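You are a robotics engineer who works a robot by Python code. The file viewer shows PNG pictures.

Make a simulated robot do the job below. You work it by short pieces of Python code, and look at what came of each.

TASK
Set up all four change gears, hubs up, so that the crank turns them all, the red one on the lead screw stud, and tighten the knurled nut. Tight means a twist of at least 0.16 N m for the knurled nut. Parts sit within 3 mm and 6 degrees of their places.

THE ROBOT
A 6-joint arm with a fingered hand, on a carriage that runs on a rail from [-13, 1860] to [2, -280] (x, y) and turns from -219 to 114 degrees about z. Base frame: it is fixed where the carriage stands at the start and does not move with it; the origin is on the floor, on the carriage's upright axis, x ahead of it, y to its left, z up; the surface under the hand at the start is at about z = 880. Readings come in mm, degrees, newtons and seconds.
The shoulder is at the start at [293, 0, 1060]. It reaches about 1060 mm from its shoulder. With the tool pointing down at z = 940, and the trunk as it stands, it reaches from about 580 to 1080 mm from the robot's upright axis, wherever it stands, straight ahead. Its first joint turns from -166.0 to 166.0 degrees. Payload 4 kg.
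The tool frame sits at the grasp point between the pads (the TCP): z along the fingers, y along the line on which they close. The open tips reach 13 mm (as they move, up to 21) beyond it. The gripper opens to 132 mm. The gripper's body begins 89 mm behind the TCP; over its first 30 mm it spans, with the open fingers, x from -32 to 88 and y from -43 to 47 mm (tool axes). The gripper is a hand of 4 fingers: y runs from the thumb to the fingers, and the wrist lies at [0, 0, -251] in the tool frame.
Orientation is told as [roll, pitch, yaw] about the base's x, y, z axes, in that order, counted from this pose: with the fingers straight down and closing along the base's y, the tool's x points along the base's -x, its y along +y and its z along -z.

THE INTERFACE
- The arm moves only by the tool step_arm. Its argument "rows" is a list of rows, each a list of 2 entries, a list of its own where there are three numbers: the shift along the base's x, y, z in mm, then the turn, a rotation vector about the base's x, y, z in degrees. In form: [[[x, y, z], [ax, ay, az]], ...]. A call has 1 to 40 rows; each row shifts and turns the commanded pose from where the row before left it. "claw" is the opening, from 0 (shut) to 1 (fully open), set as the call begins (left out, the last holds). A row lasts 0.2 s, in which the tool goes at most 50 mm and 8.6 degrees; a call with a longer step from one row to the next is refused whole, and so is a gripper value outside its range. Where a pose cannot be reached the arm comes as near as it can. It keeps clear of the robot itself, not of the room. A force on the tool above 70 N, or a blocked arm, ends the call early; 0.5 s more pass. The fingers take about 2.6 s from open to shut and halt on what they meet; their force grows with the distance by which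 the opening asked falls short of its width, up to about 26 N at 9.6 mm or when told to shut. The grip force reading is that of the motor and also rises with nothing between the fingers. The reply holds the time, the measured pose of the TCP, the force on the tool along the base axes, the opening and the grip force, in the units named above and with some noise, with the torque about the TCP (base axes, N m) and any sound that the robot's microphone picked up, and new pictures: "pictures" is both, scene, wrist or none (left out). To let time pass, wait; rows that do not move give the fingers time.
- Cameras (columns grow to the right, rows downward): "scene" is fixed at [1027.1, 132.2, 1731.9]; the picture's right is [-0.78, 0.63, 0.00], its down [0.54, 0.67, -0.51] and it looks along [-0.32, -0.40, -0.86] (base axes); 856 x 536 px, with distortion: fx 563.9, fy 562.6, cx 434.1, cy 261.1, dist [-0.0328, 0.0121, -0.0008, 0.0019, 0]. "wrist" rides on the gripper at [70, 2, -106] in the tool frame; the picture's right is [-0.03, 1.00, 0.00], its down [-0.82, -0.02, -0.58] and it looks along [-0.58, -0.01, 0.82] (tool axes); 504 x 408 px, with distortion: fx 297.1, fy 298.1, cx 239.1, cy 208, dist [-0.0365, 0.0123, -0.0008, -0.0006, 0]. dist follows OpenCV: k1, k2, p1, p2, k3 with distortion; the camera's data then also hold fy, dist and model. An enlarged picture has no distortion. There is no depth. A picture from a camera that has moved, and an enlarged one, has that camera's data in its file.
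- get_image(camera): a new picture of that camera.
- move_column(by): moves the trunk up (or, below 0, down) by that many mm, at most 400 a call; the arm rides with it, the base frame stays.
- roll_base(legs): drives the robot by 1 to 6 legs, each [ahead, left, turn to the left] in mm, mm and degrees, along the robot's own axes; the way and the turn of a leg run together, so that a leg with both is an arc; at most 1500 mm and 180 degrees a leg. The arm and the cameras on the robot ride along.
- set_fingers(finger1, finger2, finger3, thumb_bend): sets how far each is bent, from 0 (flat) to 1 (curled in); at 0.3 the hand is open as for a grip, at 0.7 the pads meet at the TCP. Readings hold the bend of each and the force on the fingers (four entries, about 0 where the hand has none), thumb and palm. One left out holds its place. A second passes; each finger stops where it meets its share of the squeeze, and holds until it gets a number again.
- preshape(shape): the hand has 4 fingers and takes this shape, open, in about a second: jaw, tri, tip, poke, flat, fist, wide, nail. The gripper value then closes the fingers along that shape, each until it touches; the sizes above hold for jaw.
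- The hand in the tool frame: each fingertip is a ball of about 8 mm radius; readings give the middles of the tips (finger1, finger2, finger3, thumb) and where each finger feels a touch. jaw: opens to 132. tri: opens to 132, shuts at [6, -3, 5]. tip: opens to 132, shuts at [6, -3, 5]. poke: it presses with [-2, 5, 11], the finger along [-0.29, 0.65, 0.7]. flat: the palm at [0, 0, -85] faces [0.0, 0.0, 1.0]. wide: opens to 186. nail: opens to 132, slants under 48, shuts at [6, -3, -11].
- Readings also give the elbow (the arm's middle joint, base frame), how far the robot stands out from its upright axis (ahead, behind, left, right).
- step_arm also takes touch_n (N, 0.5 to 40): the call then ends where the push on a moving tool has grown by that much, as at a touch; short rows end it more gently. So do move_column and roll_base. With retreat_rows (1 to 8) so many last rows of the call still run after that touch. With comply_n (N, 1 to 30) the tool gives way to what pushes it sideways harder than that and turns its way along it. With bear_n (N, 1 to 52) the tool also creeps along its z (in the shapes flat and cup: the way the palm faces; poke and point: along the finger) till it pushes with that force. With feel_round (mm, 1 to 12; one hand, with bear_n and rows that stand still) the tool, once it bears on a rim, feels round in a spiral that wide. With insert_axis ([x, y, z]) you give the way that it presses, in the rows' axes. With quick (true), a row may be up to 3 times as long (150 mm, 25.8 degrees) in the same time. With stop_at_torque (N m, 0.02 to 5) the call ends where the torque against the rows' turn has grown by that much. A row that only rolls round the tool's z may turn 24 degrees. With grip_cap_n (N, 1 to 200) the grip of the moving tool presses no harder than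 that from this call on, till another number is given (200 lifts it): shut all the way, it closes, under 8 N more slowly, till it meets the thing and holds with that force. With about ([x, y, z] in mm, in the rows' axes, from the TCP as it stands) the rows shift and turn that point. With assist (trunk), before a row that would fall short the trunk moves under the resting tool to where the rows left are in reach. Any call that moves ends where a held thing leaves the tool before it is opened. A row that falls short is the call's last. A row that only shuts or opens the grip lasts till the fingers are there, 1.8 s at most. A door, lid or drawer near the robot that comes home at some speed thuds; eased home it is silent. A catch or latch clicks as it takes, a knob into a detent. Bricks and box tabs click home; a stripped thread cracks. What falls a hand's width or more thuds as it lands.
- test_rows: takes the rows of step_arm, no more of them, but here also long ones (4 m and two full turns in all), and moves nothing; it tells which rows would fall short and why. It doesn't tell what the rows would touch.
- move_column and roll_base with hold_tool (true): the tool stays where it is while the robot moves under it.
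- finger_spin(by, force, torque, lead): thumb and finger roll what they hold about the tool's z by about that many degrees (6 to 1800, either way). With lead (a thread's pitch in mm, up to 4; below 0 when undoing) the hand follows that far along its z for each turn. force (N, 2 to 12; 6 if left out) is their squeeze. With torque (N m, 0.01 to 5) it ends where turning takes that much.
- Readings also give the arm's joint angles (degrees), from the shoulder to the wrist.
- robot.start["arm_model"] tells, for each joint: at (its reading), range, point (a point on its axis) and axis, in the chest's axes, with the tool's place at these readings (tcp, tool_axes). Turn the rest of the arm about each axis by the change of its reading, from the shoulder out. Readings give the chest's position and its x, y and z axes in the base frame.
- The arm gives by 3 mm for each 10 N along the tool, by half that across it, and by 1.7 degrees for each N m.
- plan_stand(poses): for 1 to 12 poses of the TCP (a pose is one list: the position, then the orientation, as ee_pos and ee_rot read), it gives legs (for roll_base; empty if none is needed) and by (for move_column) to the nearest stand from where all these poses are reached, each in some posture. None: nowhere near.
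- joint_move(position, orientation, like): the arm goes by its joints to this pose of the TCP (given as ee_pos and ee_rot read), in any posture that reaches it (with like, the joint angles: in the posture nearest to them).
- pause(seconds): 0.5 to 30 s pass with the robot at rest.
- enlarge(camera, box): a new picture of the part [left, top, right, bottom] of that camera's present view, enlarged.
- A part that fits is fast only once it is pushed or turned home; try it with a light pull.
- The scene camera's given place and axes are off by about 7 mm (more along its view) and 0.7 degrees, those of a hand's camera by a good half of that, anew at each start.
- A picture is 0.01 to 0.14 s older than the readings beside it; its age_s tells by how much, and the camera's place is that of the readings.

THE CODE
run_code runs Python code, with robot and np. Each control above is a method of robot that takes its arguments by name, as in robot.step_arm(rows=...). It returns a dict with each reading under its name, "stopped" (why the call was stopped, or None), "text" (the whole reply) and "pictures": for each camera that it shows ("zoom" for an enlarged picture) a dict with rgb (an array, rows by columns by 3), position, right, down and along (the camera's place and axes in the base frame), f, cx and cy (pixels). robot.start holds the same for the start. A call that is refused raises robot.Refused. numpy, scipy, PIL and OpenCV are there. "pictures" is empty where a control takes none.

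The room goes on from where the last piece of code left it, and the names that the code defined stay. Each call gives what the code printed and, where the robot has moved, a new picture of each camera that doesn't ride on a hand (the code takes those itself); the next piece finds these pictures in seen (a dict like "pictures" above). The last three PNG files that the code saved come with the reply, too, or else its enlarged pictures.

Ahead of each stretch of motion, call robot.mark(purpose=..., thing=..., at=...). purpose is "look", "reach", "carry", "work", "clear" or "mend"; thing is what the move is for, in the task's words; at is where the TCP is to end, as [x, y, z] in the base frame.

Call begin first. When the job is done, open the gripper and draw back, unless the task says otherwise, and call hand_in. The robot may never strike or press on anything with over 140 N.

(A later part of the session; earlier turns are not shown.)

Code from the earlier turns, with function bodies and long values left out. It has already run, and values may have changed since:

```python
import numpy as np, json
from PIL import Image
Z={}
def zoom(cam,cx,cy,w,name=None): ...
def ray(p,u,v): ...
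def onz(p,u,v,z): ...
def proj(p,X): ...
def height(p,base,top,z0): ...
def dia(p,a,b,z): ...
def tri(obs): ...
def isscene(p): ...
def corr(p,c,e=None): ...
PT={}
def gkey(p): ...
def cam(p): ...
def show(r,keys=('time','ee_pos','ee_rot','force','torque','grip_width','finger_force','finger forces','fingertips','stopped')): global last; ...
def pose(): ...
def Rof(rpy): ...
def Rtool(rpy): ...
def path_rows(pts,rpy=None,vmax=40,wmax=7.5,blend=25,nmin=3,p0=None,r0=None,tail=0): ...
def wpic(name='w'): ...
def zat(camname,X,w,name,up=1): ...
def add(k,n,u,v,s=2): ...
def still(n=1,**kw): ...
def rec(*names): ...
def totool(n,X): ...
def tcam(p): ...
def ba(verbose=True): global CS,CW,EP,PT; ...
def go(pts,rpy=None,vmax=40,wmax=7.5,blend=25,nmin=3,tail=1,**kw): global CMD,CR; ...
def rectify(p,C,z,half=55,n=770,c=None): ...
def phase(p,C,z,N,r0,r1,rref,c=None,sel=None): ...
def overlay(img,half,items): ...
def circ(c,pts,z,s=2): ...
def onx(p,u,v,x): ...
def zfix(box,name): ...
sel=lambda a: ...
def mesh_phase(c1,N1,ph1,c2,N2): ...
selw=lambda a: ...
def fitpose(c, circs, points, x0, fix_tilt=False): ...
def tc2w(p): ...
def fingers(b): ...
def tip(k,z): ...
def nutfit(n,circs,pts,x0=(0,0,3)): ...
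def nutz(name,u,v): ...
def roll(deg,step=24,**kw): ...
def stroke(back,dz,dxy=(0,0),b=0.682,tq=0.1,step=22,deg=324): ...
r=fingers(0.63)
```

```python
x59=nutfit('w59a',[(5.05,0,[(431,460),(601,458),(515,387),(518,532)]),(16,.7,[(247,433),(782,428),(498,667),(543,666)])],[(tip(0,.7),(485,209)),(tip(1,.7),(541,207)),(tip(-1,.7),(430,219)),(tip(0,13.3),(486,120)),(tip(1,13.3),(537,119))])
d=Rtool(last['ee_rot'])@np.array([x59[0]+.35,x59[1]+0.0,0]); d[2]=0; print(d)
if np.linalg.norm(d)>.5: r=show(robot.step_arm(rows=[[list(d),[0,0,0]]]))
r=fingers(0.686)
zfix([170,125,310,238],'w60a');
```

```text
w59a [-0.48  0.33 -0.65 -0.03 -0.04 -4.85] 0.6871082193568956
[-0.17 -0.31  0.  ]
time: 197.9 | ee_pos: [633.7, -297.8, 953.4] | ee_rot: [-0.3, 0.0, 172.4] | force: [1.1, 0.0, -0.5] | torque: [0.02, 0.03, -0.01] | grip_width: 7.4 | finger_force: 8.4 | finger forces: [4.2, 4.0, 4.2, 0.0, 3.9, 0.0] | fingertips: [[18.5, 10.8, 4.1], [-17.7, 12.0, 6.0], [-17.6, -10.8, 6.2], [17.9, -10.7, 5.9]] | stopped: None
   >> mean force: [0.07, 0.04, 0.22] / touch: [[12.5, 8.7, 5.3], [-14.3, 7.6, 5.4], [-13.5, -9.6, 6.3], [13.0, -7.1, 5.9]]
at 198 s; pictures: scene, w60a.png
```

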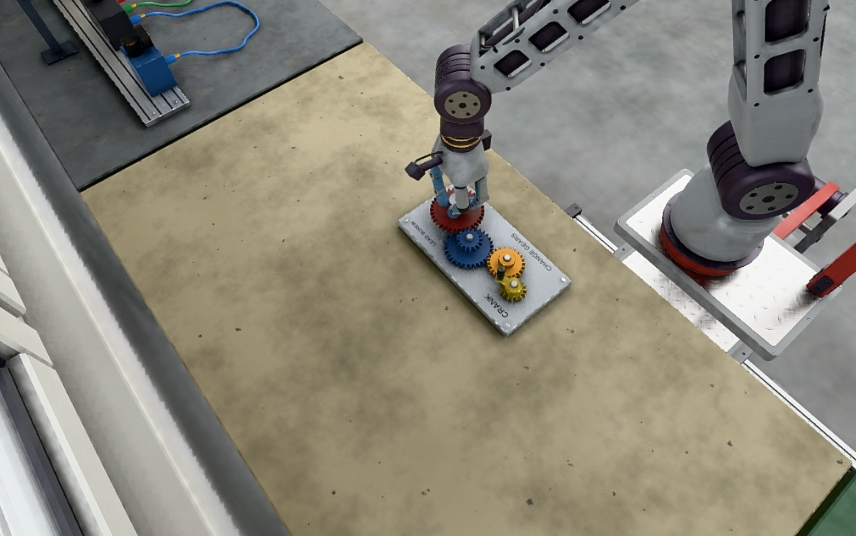

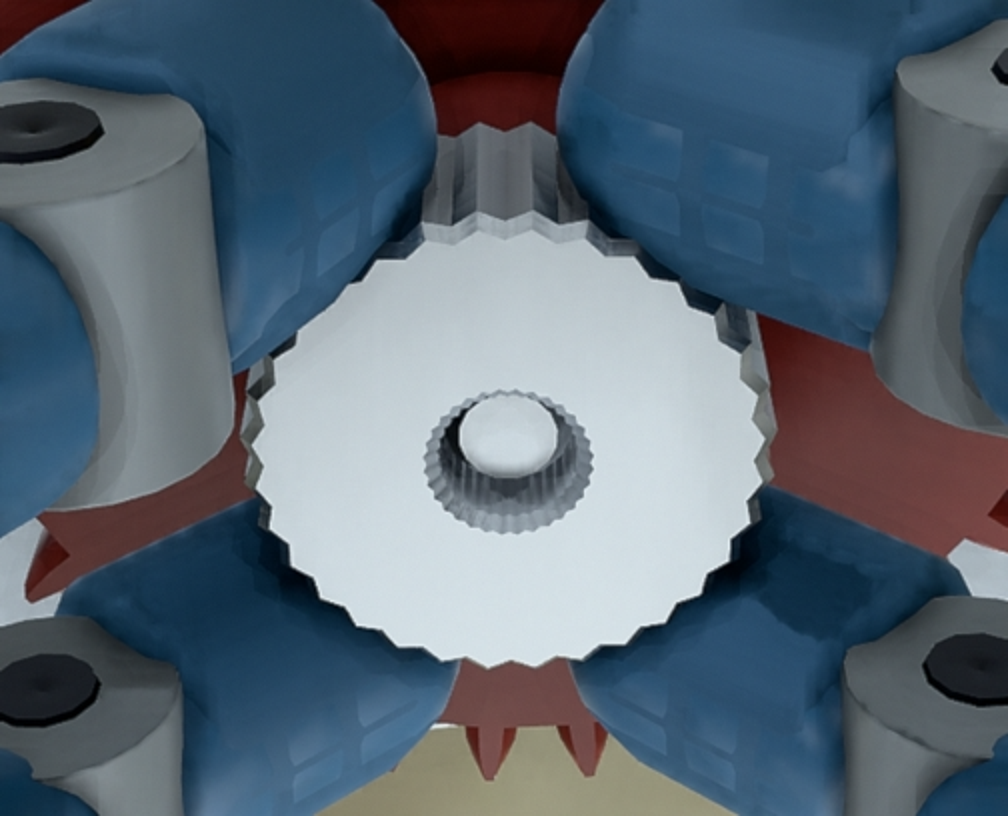

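```python
r=show(robot.step_arm(rows=[[[0,0,0],[0,0,-1.5]]]*6,stop_at_torque=0.24))
zfix([170,125,310,238],'w61a');
```

```text
time: 200.0 | ee_pos: [633.5, -297.7, 953.6] | ee_rot: [-0.2, 0.1, 163.7] | force: [-1.3, -1.7, 1.6] | torque: [-0.02, 0.02, 0.04] | grip_width: 9.7 | finger_force: 5.7 | finger forces: [3.9, 2.7, 2.8, 0.1, 1.8, 0.1] | fingertips: [[16.7, 12.1, 6.7], [-17.9, 11.7, 6.0], [-17.2, -11.4, 6.0], [18.2, -13.3, 6.5]] | stopped: None
   >> touch: [[14.0, 8.2, 6.0], [-13.8, 7.3, 5.6], [-14.1, -7.8, 6.7], [14.4, -8.5, 6.3]] / joints allow a turn about the tool's z of: [100.0, -230.0]
at 200 s; pictures: scene, w61a.png
```

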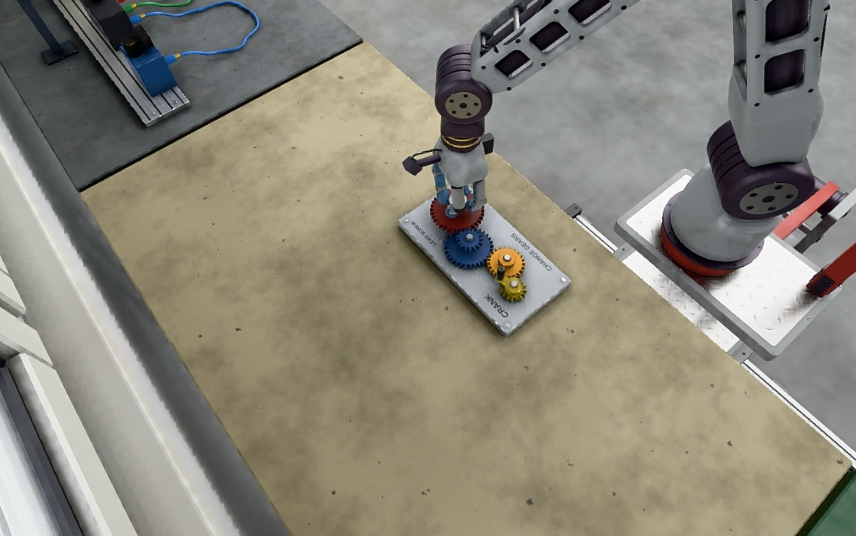

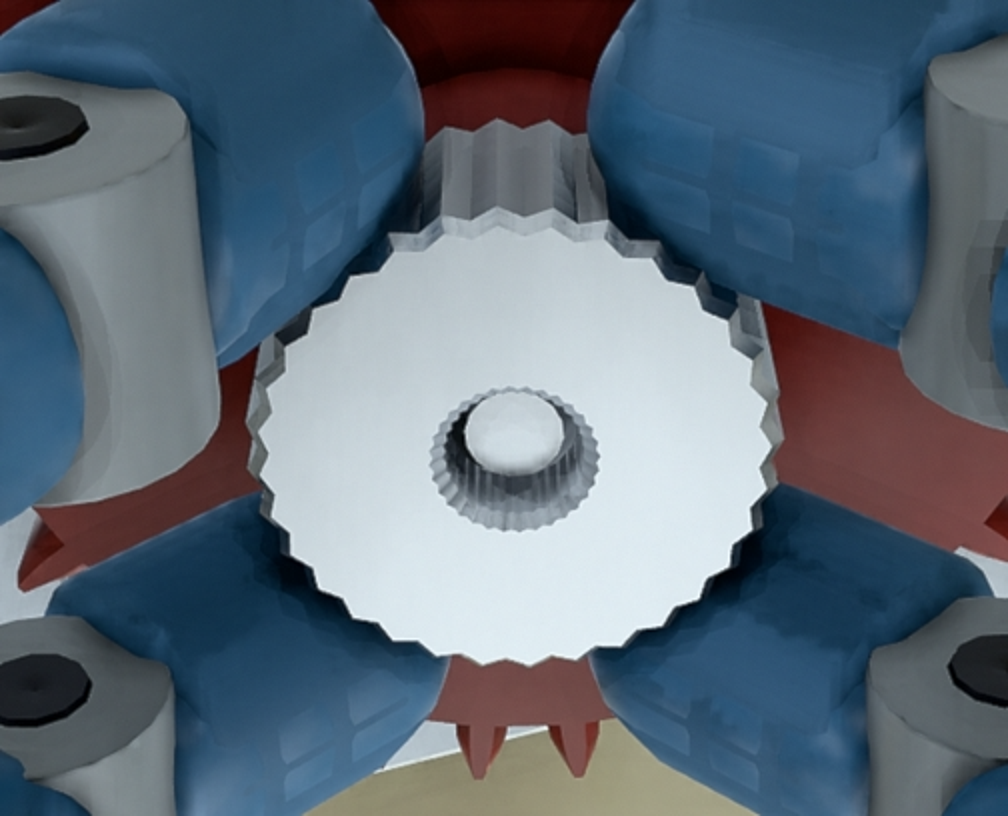

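```python
CR=np.array([0,0,163.6]); CMD=np.array([633.7,-297.9,953.5])
Rt=Rtool(CR); G=CMD+Rt@np.array([18.1,0.2,0])
robot.mark(purpose='work',thing='knurled nut',at=list(G))
r=fingers(0.585)
r=go([G],vmax=8,tail=2)
zfix([160,150,320,280],'w62a'); print(proj(tcam(Z['w62a']),[[-18.5,0.2,-.6]])*2)
```

```text
time: 201.2 | ee_pos: [634.0, -297.7, 952.6] | ee_rot: [-0.2, 0.1, 163.7] | force: [-0.7, -0.5, 0.3] | torque: [-0.01, -0.01, 0.01] | grip_width: 40.6 | finger_force: 0.2 | finger forces: [0.0, 0.0, 0.1, 0.0, 0.1, 0.1] | fingertips: [[17.0, 26.8, 5.1], [-18.4, 26.9, 5.9], [-18.2, -28.1, 4.9], [19.2, -28.3, 4.7]] | stopped: None
   >> mean force: [0.13, -0.7, 0.6]
time: 202.4 | ee_pos: [653.2, -304.2, 954.1] | ee_rot: [-0.2, 0.0, 163.7] | force: [0.0, 0.2, 0.8] | torque: [0.02, 0.01, 0.02] | grip_width: 40.6 | finger_force: 0.0 | finger forces: [0.0, 0.0, 0.0, 0.0, 0.0, 0.0] | fingertips: [[17.9, 28.1, 4.5], [-18.1, 28.2, 5.5], [-18.2, -28.1, 4.9], [19.2, -28.3, 4.7]] | stopped: None
   >> mean force: [-0.08, -0.19, 0.2] / joints allow a turn about the tool's z of: [100.0, -230.0]
[[516.3  451.09]]
at 202 s; pictures: scene, w62a.png
```

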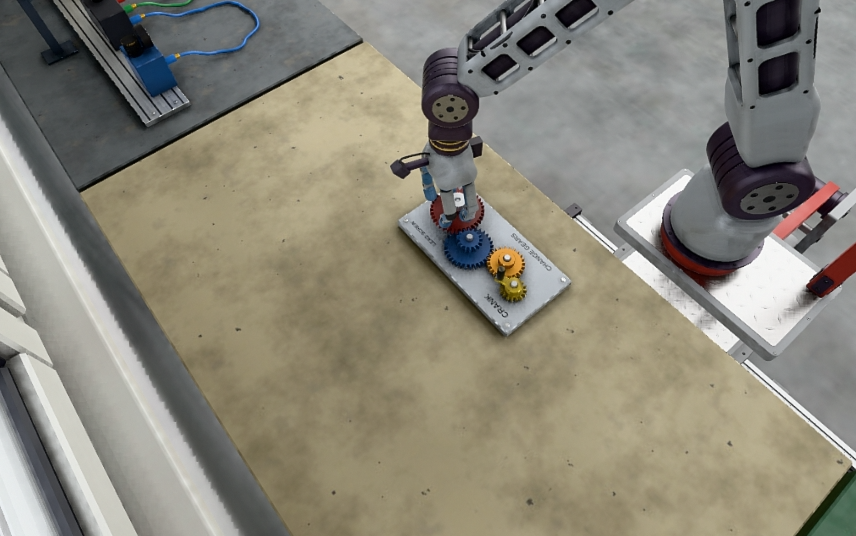

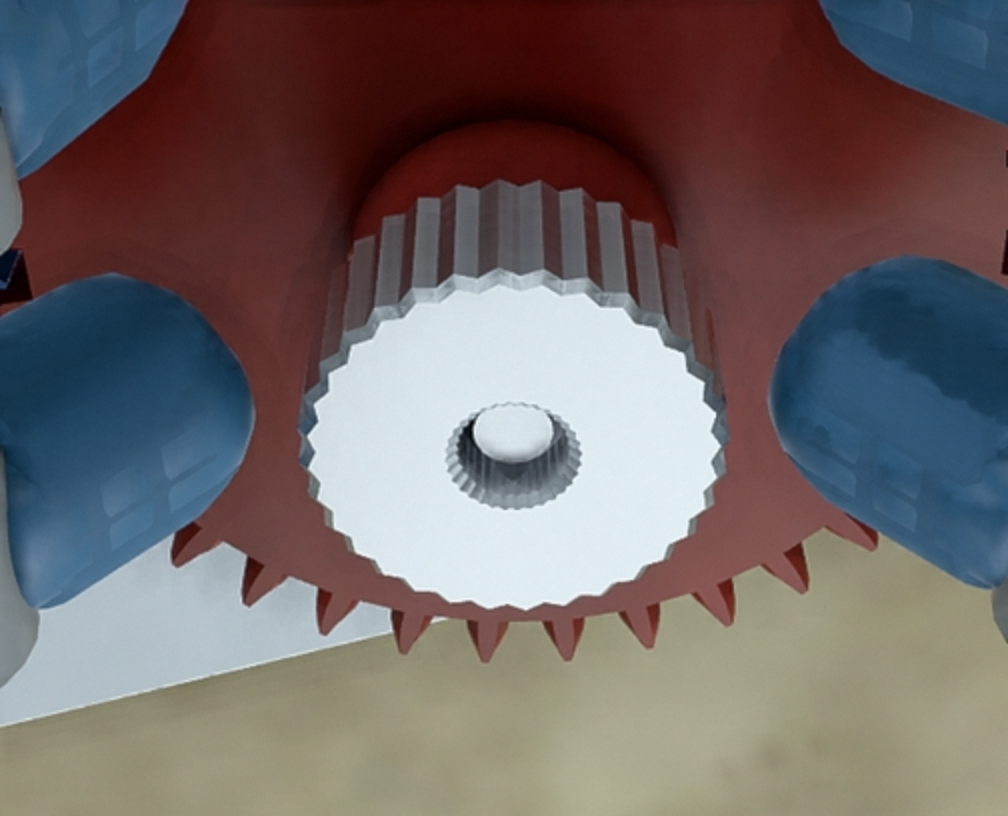

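```python
r=still(5,claw=0,grip_cap_n=200)
if min(r['finger forces'][1:3])<15: r=still(4)
def nuttorque(r):
    rr=(Rtool(r['ee_rot'])@np.array([-18.2,0,0]))/1000
    return r['torque'][2]-np.cross(rr,r['force'])[2]
print('nut torque',nuttorque(r))
zfix([160,150,320,280],'w63a');
```

```text
time: 208.4 | ee_pos: [651.1, -305.2, 952.0] | ee_rot: [-0.2, 0.1, 163.8] | force: [0.0, -0.6, -2.4] | torque: [-0.01, -0.03, 0.04] | grip_width: 9.3 | finger_force: 26.1 | finger forces: [0.0, 23.2, 22.7, 0.1, 0.0, 0.1] | fingertips: [[18.5, 3.8, 3.8], [-18.0, 21.4, 5.3], [-17.4, -20.7, 3.4], [18.2, -4.8, 4.2]] | stopped: None
   >> mean force: [-0.08, -0.25, -1.47] / touch: [-, [-18.9, 15.9, 4.4], [-18.5, -15.6, 4.6], -] / joints allow a turn about the tool's z of: [100.0, -230.0]
nut torque 0.029513608924115017
at 209 s; pictures: scene, w63a.png
```

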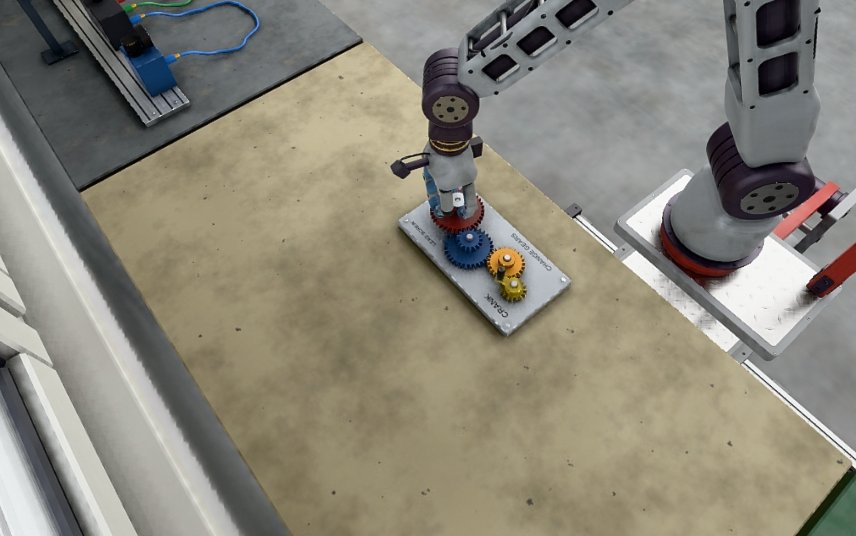

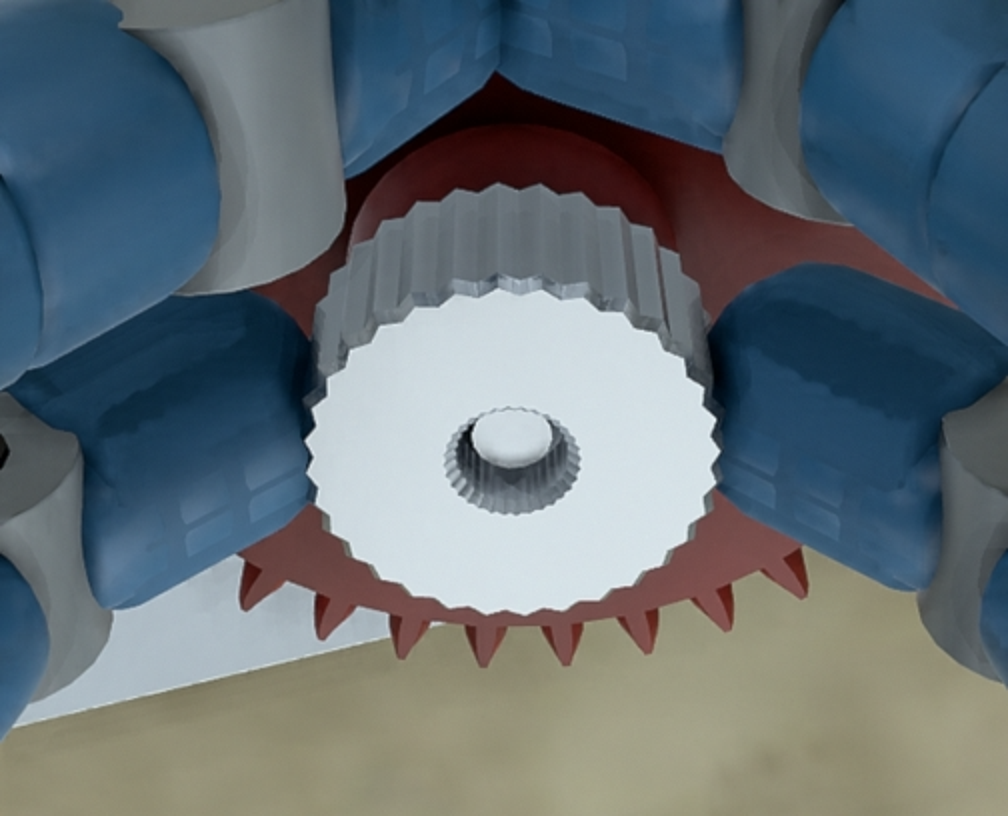

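```python
robot.mark(purpose='work',thing='knurled nut',at=[649.5,-308,952.5])
ab=list(Rtool(last['ee_rot'])@np.array([-18.2,0,0]))
r=show(robot.step_arm(rows=[[[0,0,0],[0,0,-0.8]]]*30, about=ab, stop_at_torque=0.2))
print('nut torque',nuttorque(r))
print(r['text'])
z=zfix([160,150,320,280],'w64a')
```

```text
time: 215.9 | ee_pos: [651.0, -308.5, 952.9] | ee_rot: [-0.5, 0.1, 148.1] | force: [0.1, -0.2, -0.8] | torque: [-0.01, -0.05, 0.2] | grip_width: 9.3 | finger_force: 25.8 | finger forces: [0.0, 23.2, 22.7, 0.0, 0.0, 0.0] | fingertips: [[18.5, 3.8, 3.8], [-17.2, 20.3, 4.4], [-17.5, -20.2, 4.2], [18.2, -4.8, 4.2]] | stopped: stopped in row 21: the torque grew by the amount asked; the commanded pose is now the measured one
   >> touch: [-, [-17.6, 15.1, 4.2], [-18.6, -16.5, 4.0], -] / joints allow a turn about the tool's z of: [90.0, -250.0] / stopped in row 21: the torque grew by the amount asked; the commanded pose is now the measured one
nut torque 0.1978715040681134
time: 215.9
ee_pos: [651.0, -308.5, 952.9]
ee_rot: [-0.5, 0.1, 148.1]
force: [0.1, -0.2, -0.8]
torque: [-0.01, -0.05, 0.2]
grip_width: 9.3
finger_force: 25.8
shape: tri
bend: [0.72, 0.63, 0.63, 0.71]
finger forces: [0.0, 23.2, 22.7, 0.0, 0.0, 0.0]
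fingertips: [[18.5, 3.8, 3.8], [-17.2, 20.3, 4.4], [-17.5, -20.2, 4.2], [18.2, -4.8, 4.2]]
touch: [-, [-17.6, 15.1, 4.2], [-18.6, -16.5, 4.0], -]
joint angles: [41.2, 19.6, 0.0, 116.1, 0.8, 44.3, 80.2]
elbow: [428.9, -120.4, 1445.7]
joints allow a turn about the tool's z of: [90.0, -250.0]
trunk travel left (down, up): [-375.0, 253.0]
robot x, y, heading: [1.3, -3.5, 0.0]
stands out: [733.0, 300.0, 2091.0, 511.0]
chest position: [292.9, -1.0, 1059.6]
chest axes: [[1.0, 0.0001, 0.0], [-0.0001, 1.0, 0.0], [0.0, 0.0, 1.0]]
stopped in row 21: the torque grew by the amount asked; the commanded pose is now the measured one
at 217 s; pictures: scene, w64a.png
```

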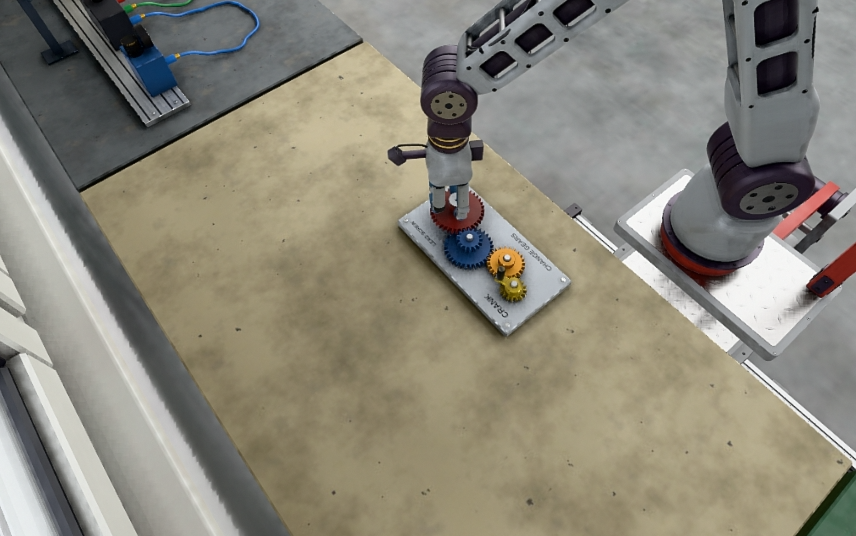

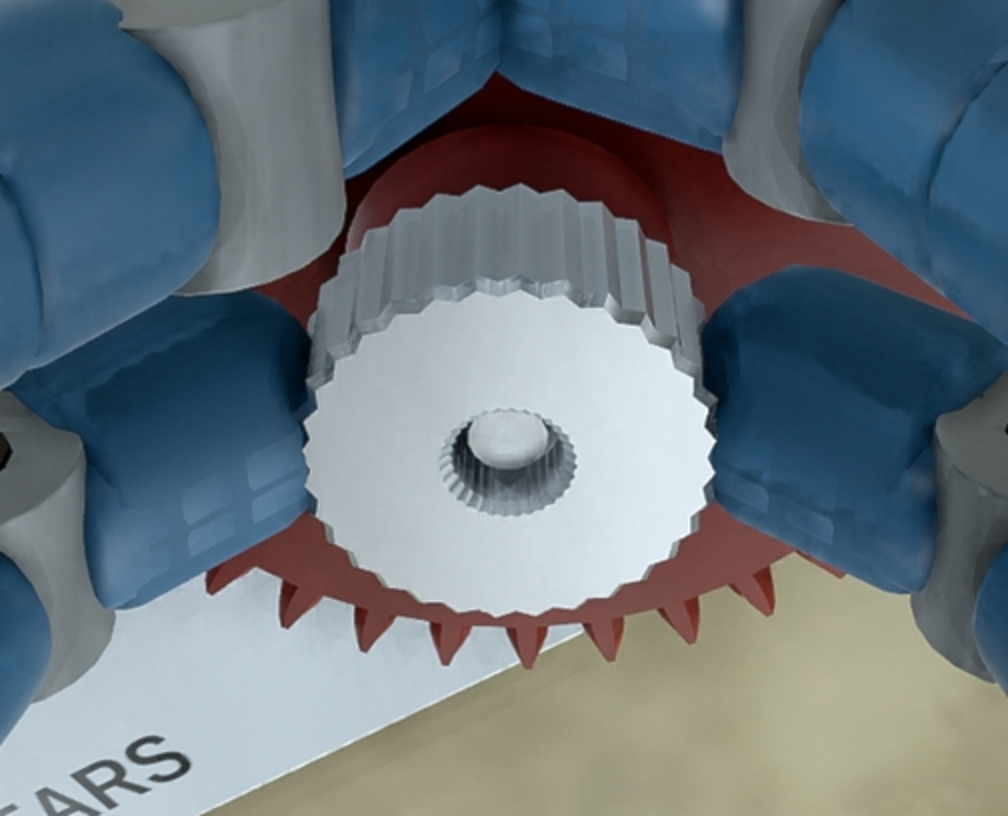

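```python
T=[]
for i in range(6):
    r=robot.get_image(camera='wrist')
    if 'torque' in r: T.append(nuttorque(r))
print(T, list(r.keys()))
print(r['text'])
```

```text
[] ['stopped', 'text', 'taken', 'pictures']
taken
at 222 s; pictures: none, as the robot has not moved
```

```python
T=[]
for i in range(4):
    r=robot.pause(seconds=0.5); T.append(nuttorque(r))
show(r)
print(np.round(T,3), np.mean(T))
z=zfix([160,150,320,280],'w64b')
```

```text
time: 226.8 | ee_pos: [650.9, -308.6, 952.9] | ee_rot: [-0.5, 0.1, 148.0] | force: [-0.3, 0.0, -1.3] | torque: [-0.01, -0.03, 0.23] | grip_width: 9.3 | finger_force: 26.3 | finger forces: [0.1, 23.1, 22.9, 0.0, 0.1, 0.1] | fingertips: [[18.5, 3.8, 3.8], [-17.2, 20.3, 4.4], [-17.5, -20.2, 4.2], [18.2, -4.8, 4.2]] | stopped: None
   >> mean force: [-0.51, 0.3, -0.43] / touch: [-, [-18.5, 15.4, 3.5], [-17.9, -15.5, 4.6], -]
[0.2  0.22 0.16 0.23] 0.20205866462232533
at 228 s; pictures: scene, w64b.png
```

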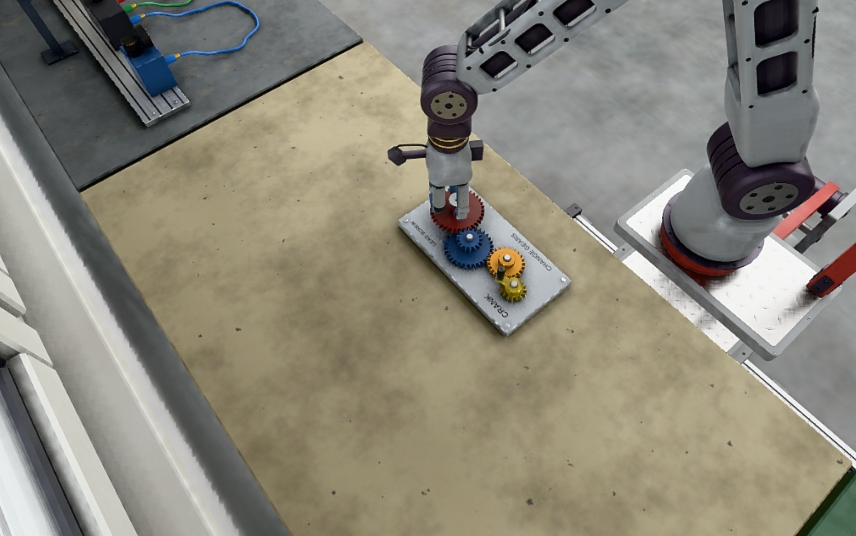

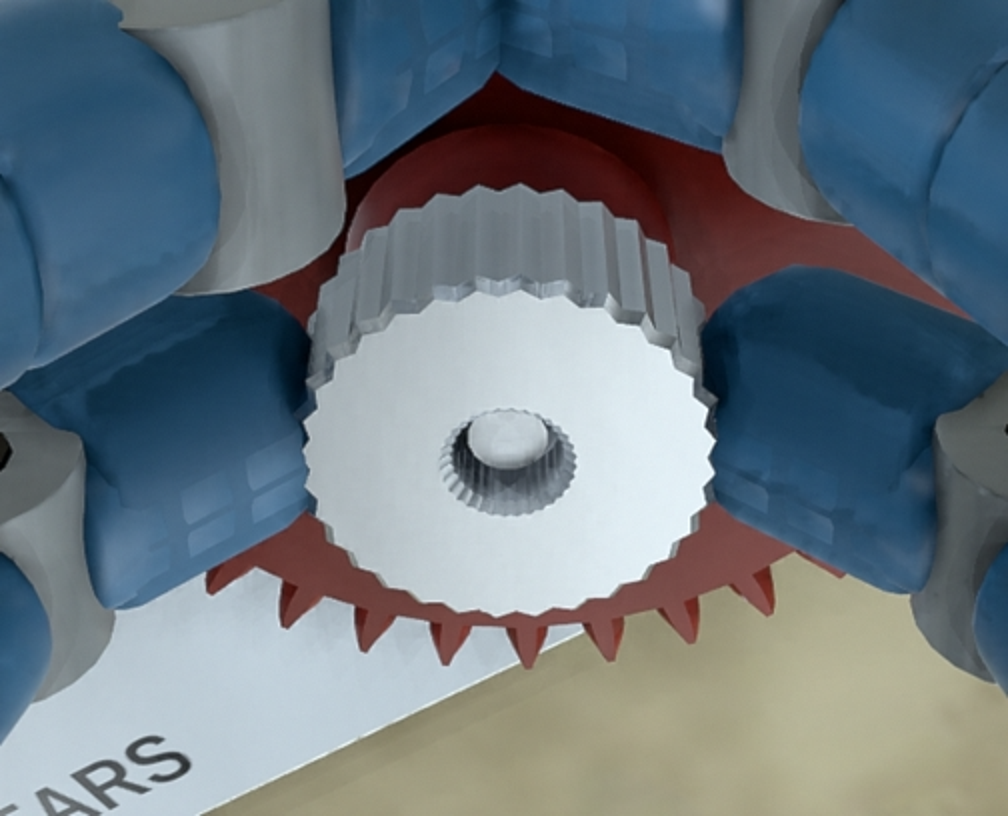

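```python
ab=list(Rtool(last['ee_rot'])@np.array([-18.2,0,0]))
r=show(robot.step_arm(rows=[[[0,0,0],[0,0,-0.7]]]*8+[[[0,0,0],[0,0,0]]]*2, about=ab, stop_at_torque=0.12))
T=[nuttorque(r)]
for i in range(2):
    r=robot.pause(seconds=0.5); T.append(nuttorque(r))
show(r)
print(np.round(T,3), np.mean(T))
z=zfix([160,150,320,280],'w64c')
```

```text
time: 232.9 | ee_pos: [648.4, -309.1, 953.1] | ee_rot: [-0.5, 0.2, 144.1] | force: [0.4, 0.0, -0.2] | torque: [-0.01, 0.0, 0.29] | grip_width: 9.3 | finger_force: 26.5 | finger forces: [0.0, 23.6, 23.7, 0.0, 0.1, 0.0] | fingertips: [[18.5, 3.8, 3.8], [-17.2, 20.3, 4.4], [-17.5, -20.2, 4.2], [18.2, -4.8, 4.2]] | stopped: stopped in row 8: the torque grew by the amount asked; the commanded pose is now the measured one
   >> touch: [-, [-18.6, 15.6, 4.7], [-18.1, -15.8, 3.6], -] / joints allow a turn about the tool's z of: [80.0, -250.0] / stopped in row 8: the torque grew by the amount asked; the commanded pose is now the measured one
time: 234.7 | ee_pos: [648.4, -309.1, 953.1] | ee_rot: [-0.5, 0.2, 144.2] | force: [0.2, 0.6, 0.3] | torque: [0.0, -0.01, 0.28] | grip_width: 9.3 | finger_force: 25.9 | finger forces: [0.1, 23.5, 23.8, 0.0, 0.1, 0.1] | fingertips: [[18.5, 3.8, 3.8], [-17.2, 20.3, 4.4], [-17.0, -21.1, 3.8], [18.2, -4.8, 4.2]] | stopped: None
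   >> mean force: [0.5, 0.36, -0.07] / touch: [-, [-18.5, 15.2, 3.5], [-17.7, -15.2, 3.4], -]
[0.29 0.3  0.29] 0.2961799683588236
at 236 s; pictures: scene, w64c.png
```

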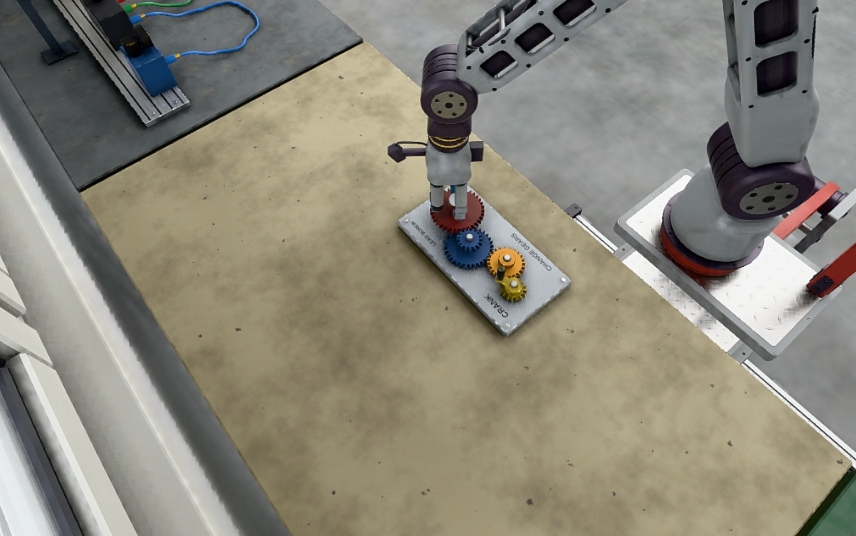

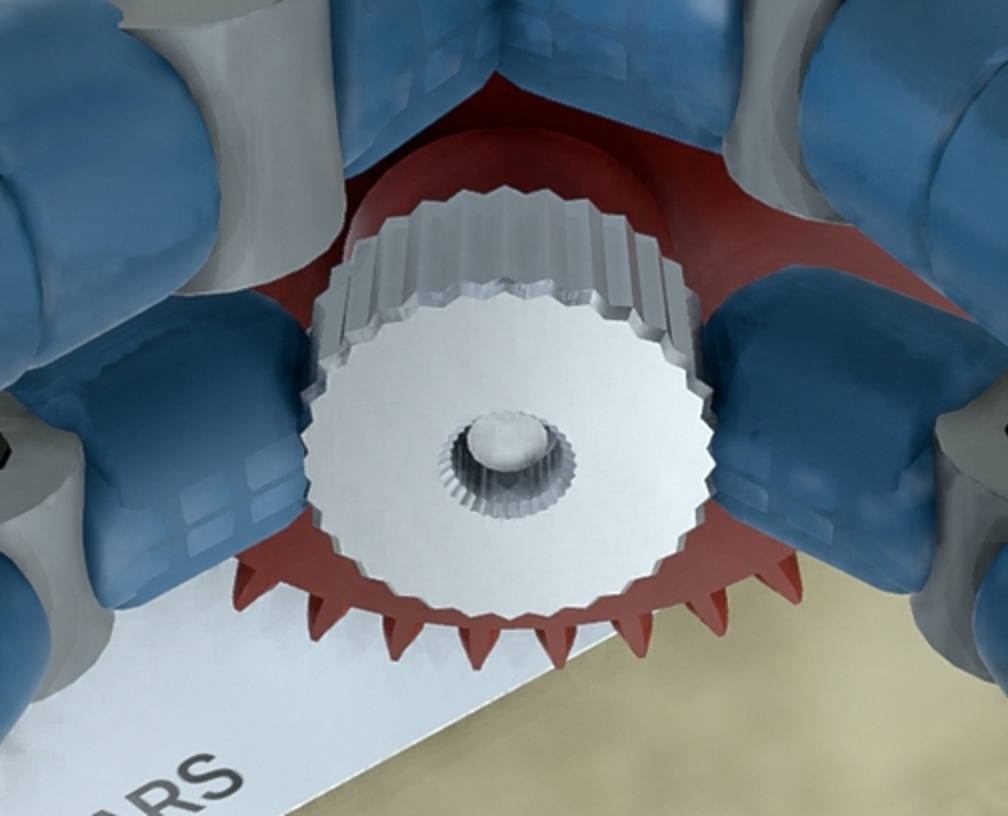

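```python
CMD,CR=pose(); print(CMD,CR)
print(PT)
```

```text
[ 648.4 -309.1  953.1] [ -0.5   0.2 144.2]
{'s1': array([ 655.7 , -129.66,  922.93]), 's2': array([ 630.91, -173.18,  922.9 ]), 's3': array([ 658.14, -237.79,  935.7 ]), 's4': array([ 633.71, -298.2 ,  951.49]), 'scA': array([ 578.2 , -354.66,  897.95]), 'scB': array([ 706.54, -353.88,  897.95]), 'scC': array([704.6 , -89.97, 897.94]), 'scD': array([576.62, -91.06, 897.93]), 'spacer': array([ 775.97, -191.16,  900.99]), 'nut': array([772.27, -40.2 , 893.29]), 'blue': array([ 893.75, -153.92,  911.35]), 'orange': array([856.21,  11.83, 901.19]), 'k1': array([ 755.38, -180.  ,  879.49]), 'yellow': array([ 774.41, -331.3 ,  901.11]), 'red': array([ 929.58, -395.7 ,  901.16]), 'handle': array([ 781.5 , -356.57,  929.21]), 'spacer2': array([ 847.59, -227.33,  900.92]), 'redhov': array([ 632.83, -296.94,  983.68]), 'nuthov': array([ 658.47, -283.38,  979.15])}
at 236 s; pictures: none, as the robot has not moved
```

```python
robot.mark(purpose='clear',thing='knurled nut',at=[660,-380,1070])
r=still(1,claw=0.4)
print(r['finger forces'], r['fingertips'])
if max(r['finger forces'])<1.0:
    p=CMD.copy()
    r=go([p+[0,0,45],[660,-380,1070]],rpy=[0,0,144.2],vmax=25,blend=25,claw=1.0)
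    w=wpic('w65')
```

```text
time: 237.3 | ee_pos: [648.3, -309.2, 953.1] | ee_rot: [-0.5, 0.1, 143.7] | force: [1.1, 0.3, -0.2] | torque: [-0.01, -0.02, -0.01] | grip_width: 52.4 | finger_force: 0.0 | finger forces: [0.0, 0.0, 0.1, 0.1, 0.0, 0.0] | fingertips: [[17.5, 34.0, 5.7], [-18.5, 35.6, 5.2], [-18.0, -35.3, 5.8], [18.4, -34.8, 5.3]] | stopped: None
   >> mean force: [0.44, 0.42, 0.2] / joints allow a turn about the tool's z of: [80.0, -250.0]
[0.0, 0.0, 0.1, 0.1, 0.0, 0.0] [[17.5, 34.0, 5.7], [-18.5, 35.6, 5.2], [-18.0, -35.3, 5.8], [18.4, -34.8, 5.3]]
time: 239.4 | ee_pos: [660.1, -380.5, 1071.1] | ee_rot: [0.0, 0.3, 143.6] | force: [0.2, 0.1, 0.6] | torque: [0.03, 0.01, 0.02] | grip_width: 131.6 | finger_force: 0.1 | finger forces: [0.0, 0.0, 0.1, 0.0, 0.0, 0.0] | fingertips: [[17.2, 75.5, 5.6], [-17.8, 74.1, 6.1], [-17.8, -73.9, 4.6], [18.1, -73.8, 5.4]] | stopped: None
   >> joints allow a turn about the tool's z of: [90.0, -250.0]
at 239 s; pictures: scene, w65.png
```

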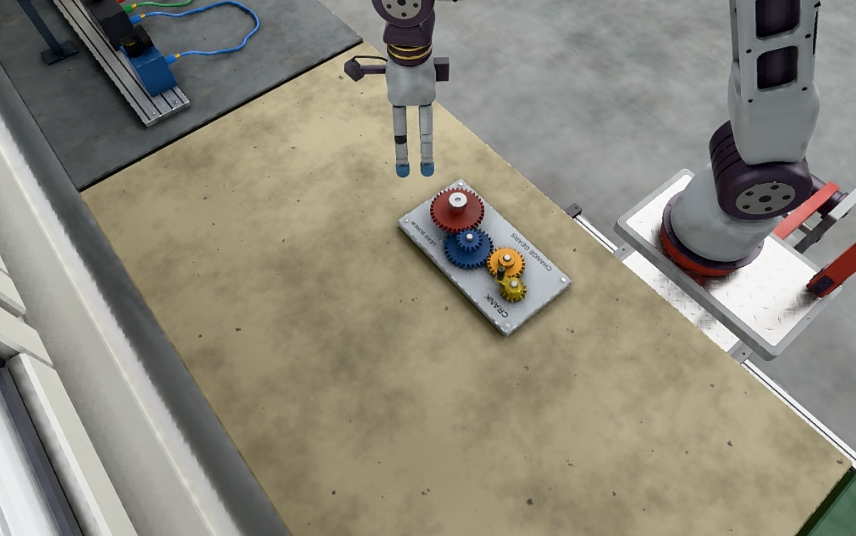

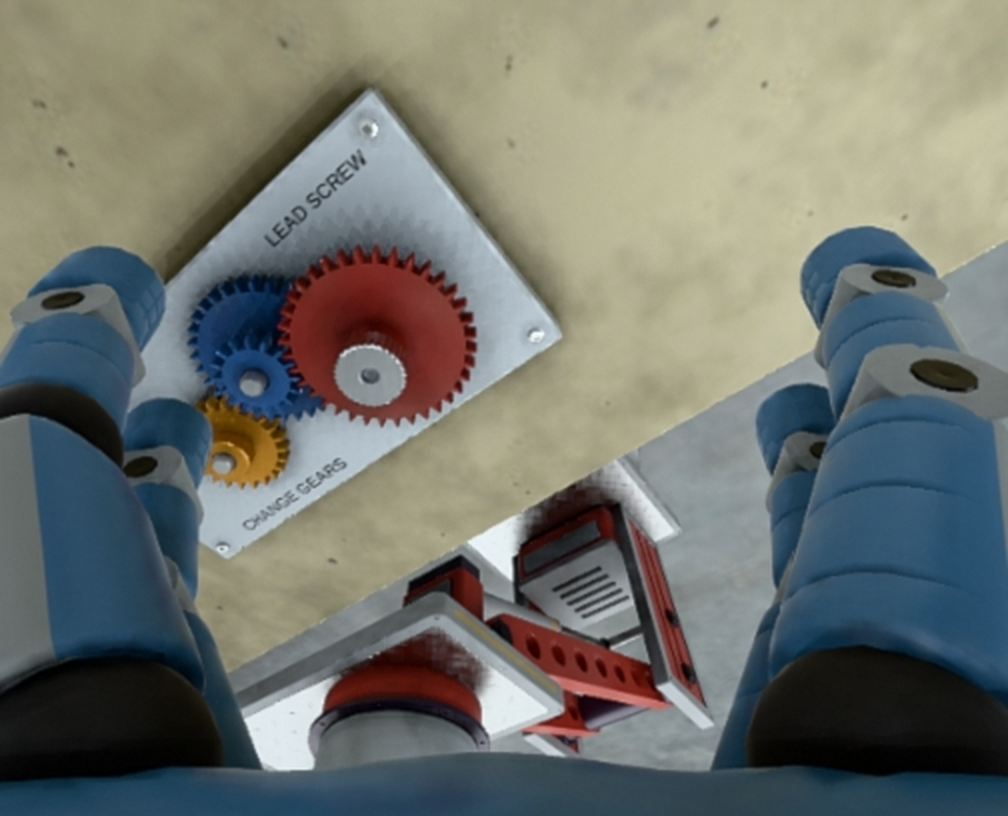

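```python
z=robot.enlarge(camera='scene',box=[415,175,555,315])['pictures']['zoom']; Image.fromarray(z['rgb']).resize((1000,int(1000*z['rgb'].shape[0]/z['rgb'].shape[1])),Image.BICUBIC).save('fin_scene.png')
z=zfix([85,110,245,240],'fin_w1')
z=zfix([140,148,224,216],'fin_w2')
```

```text
at 239 s; pictures: fin_scene.png, fin_w1.png, fin_w2.png
```

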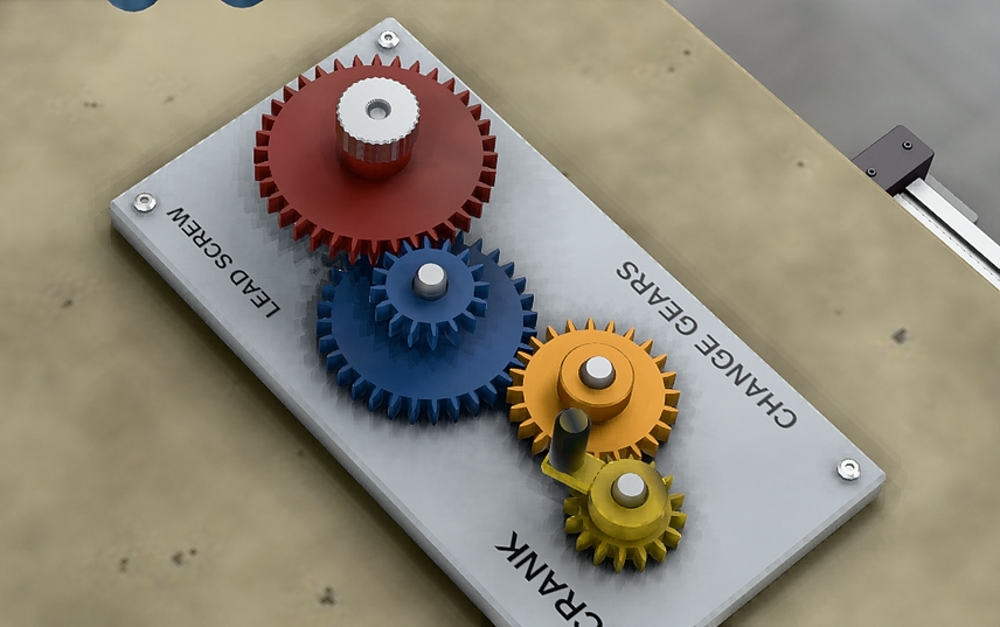

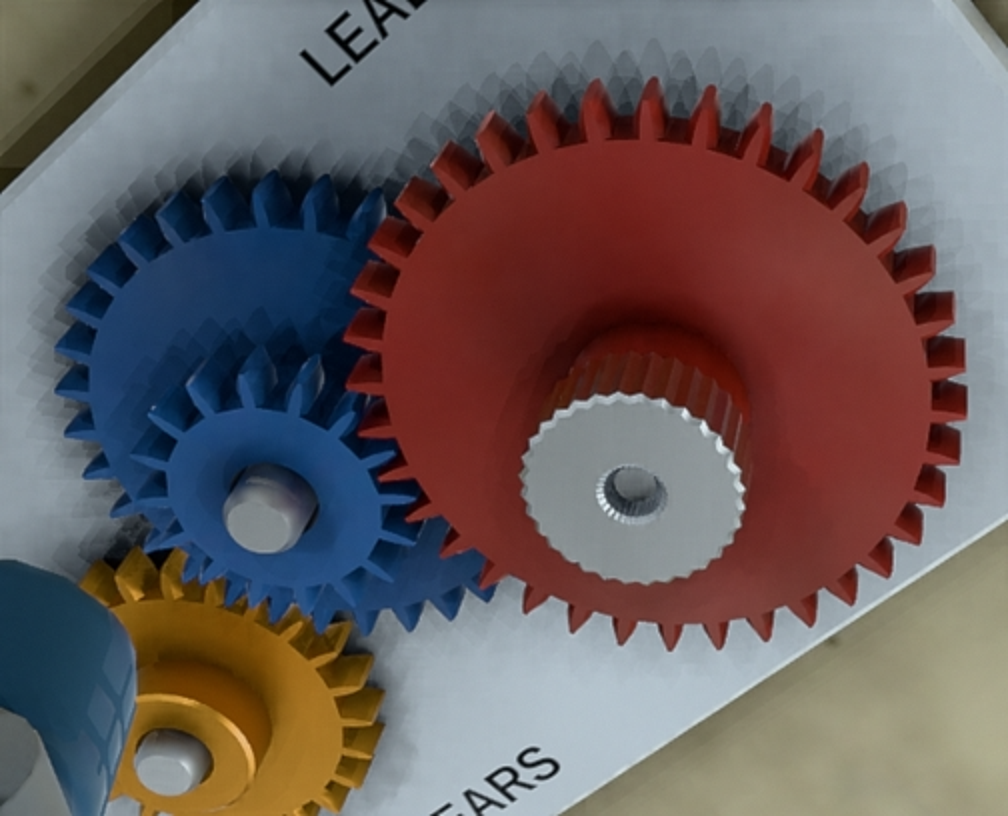

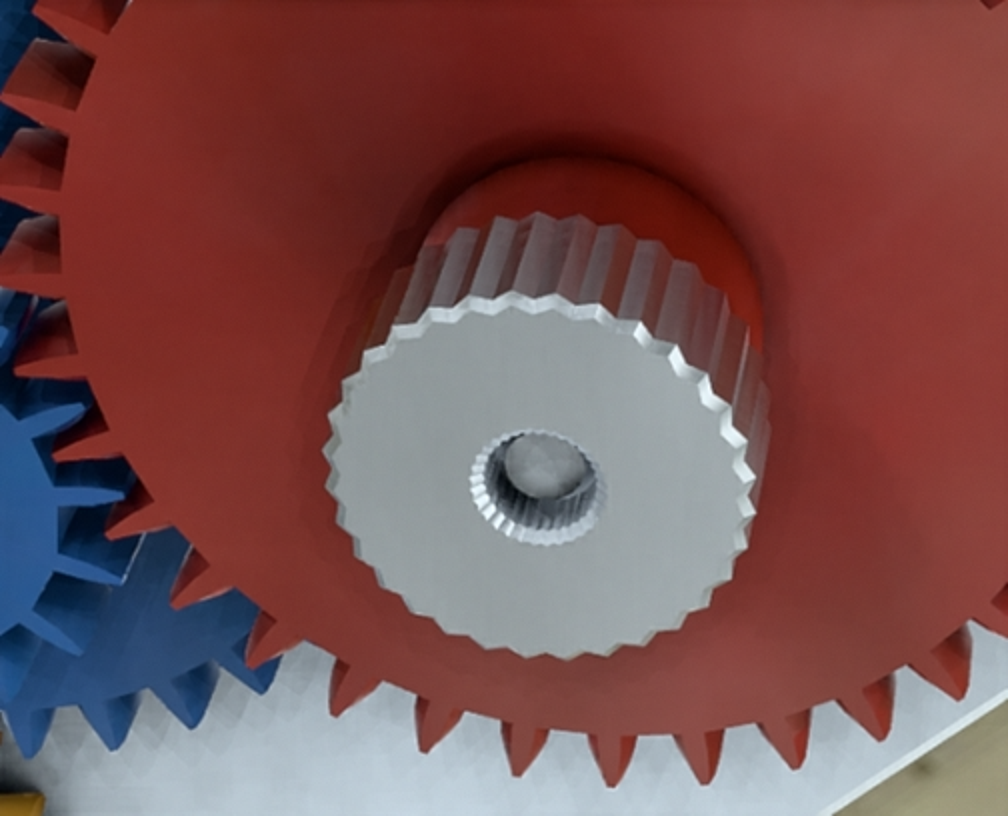

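Request:
hand_in()

```text
Handed in.
```

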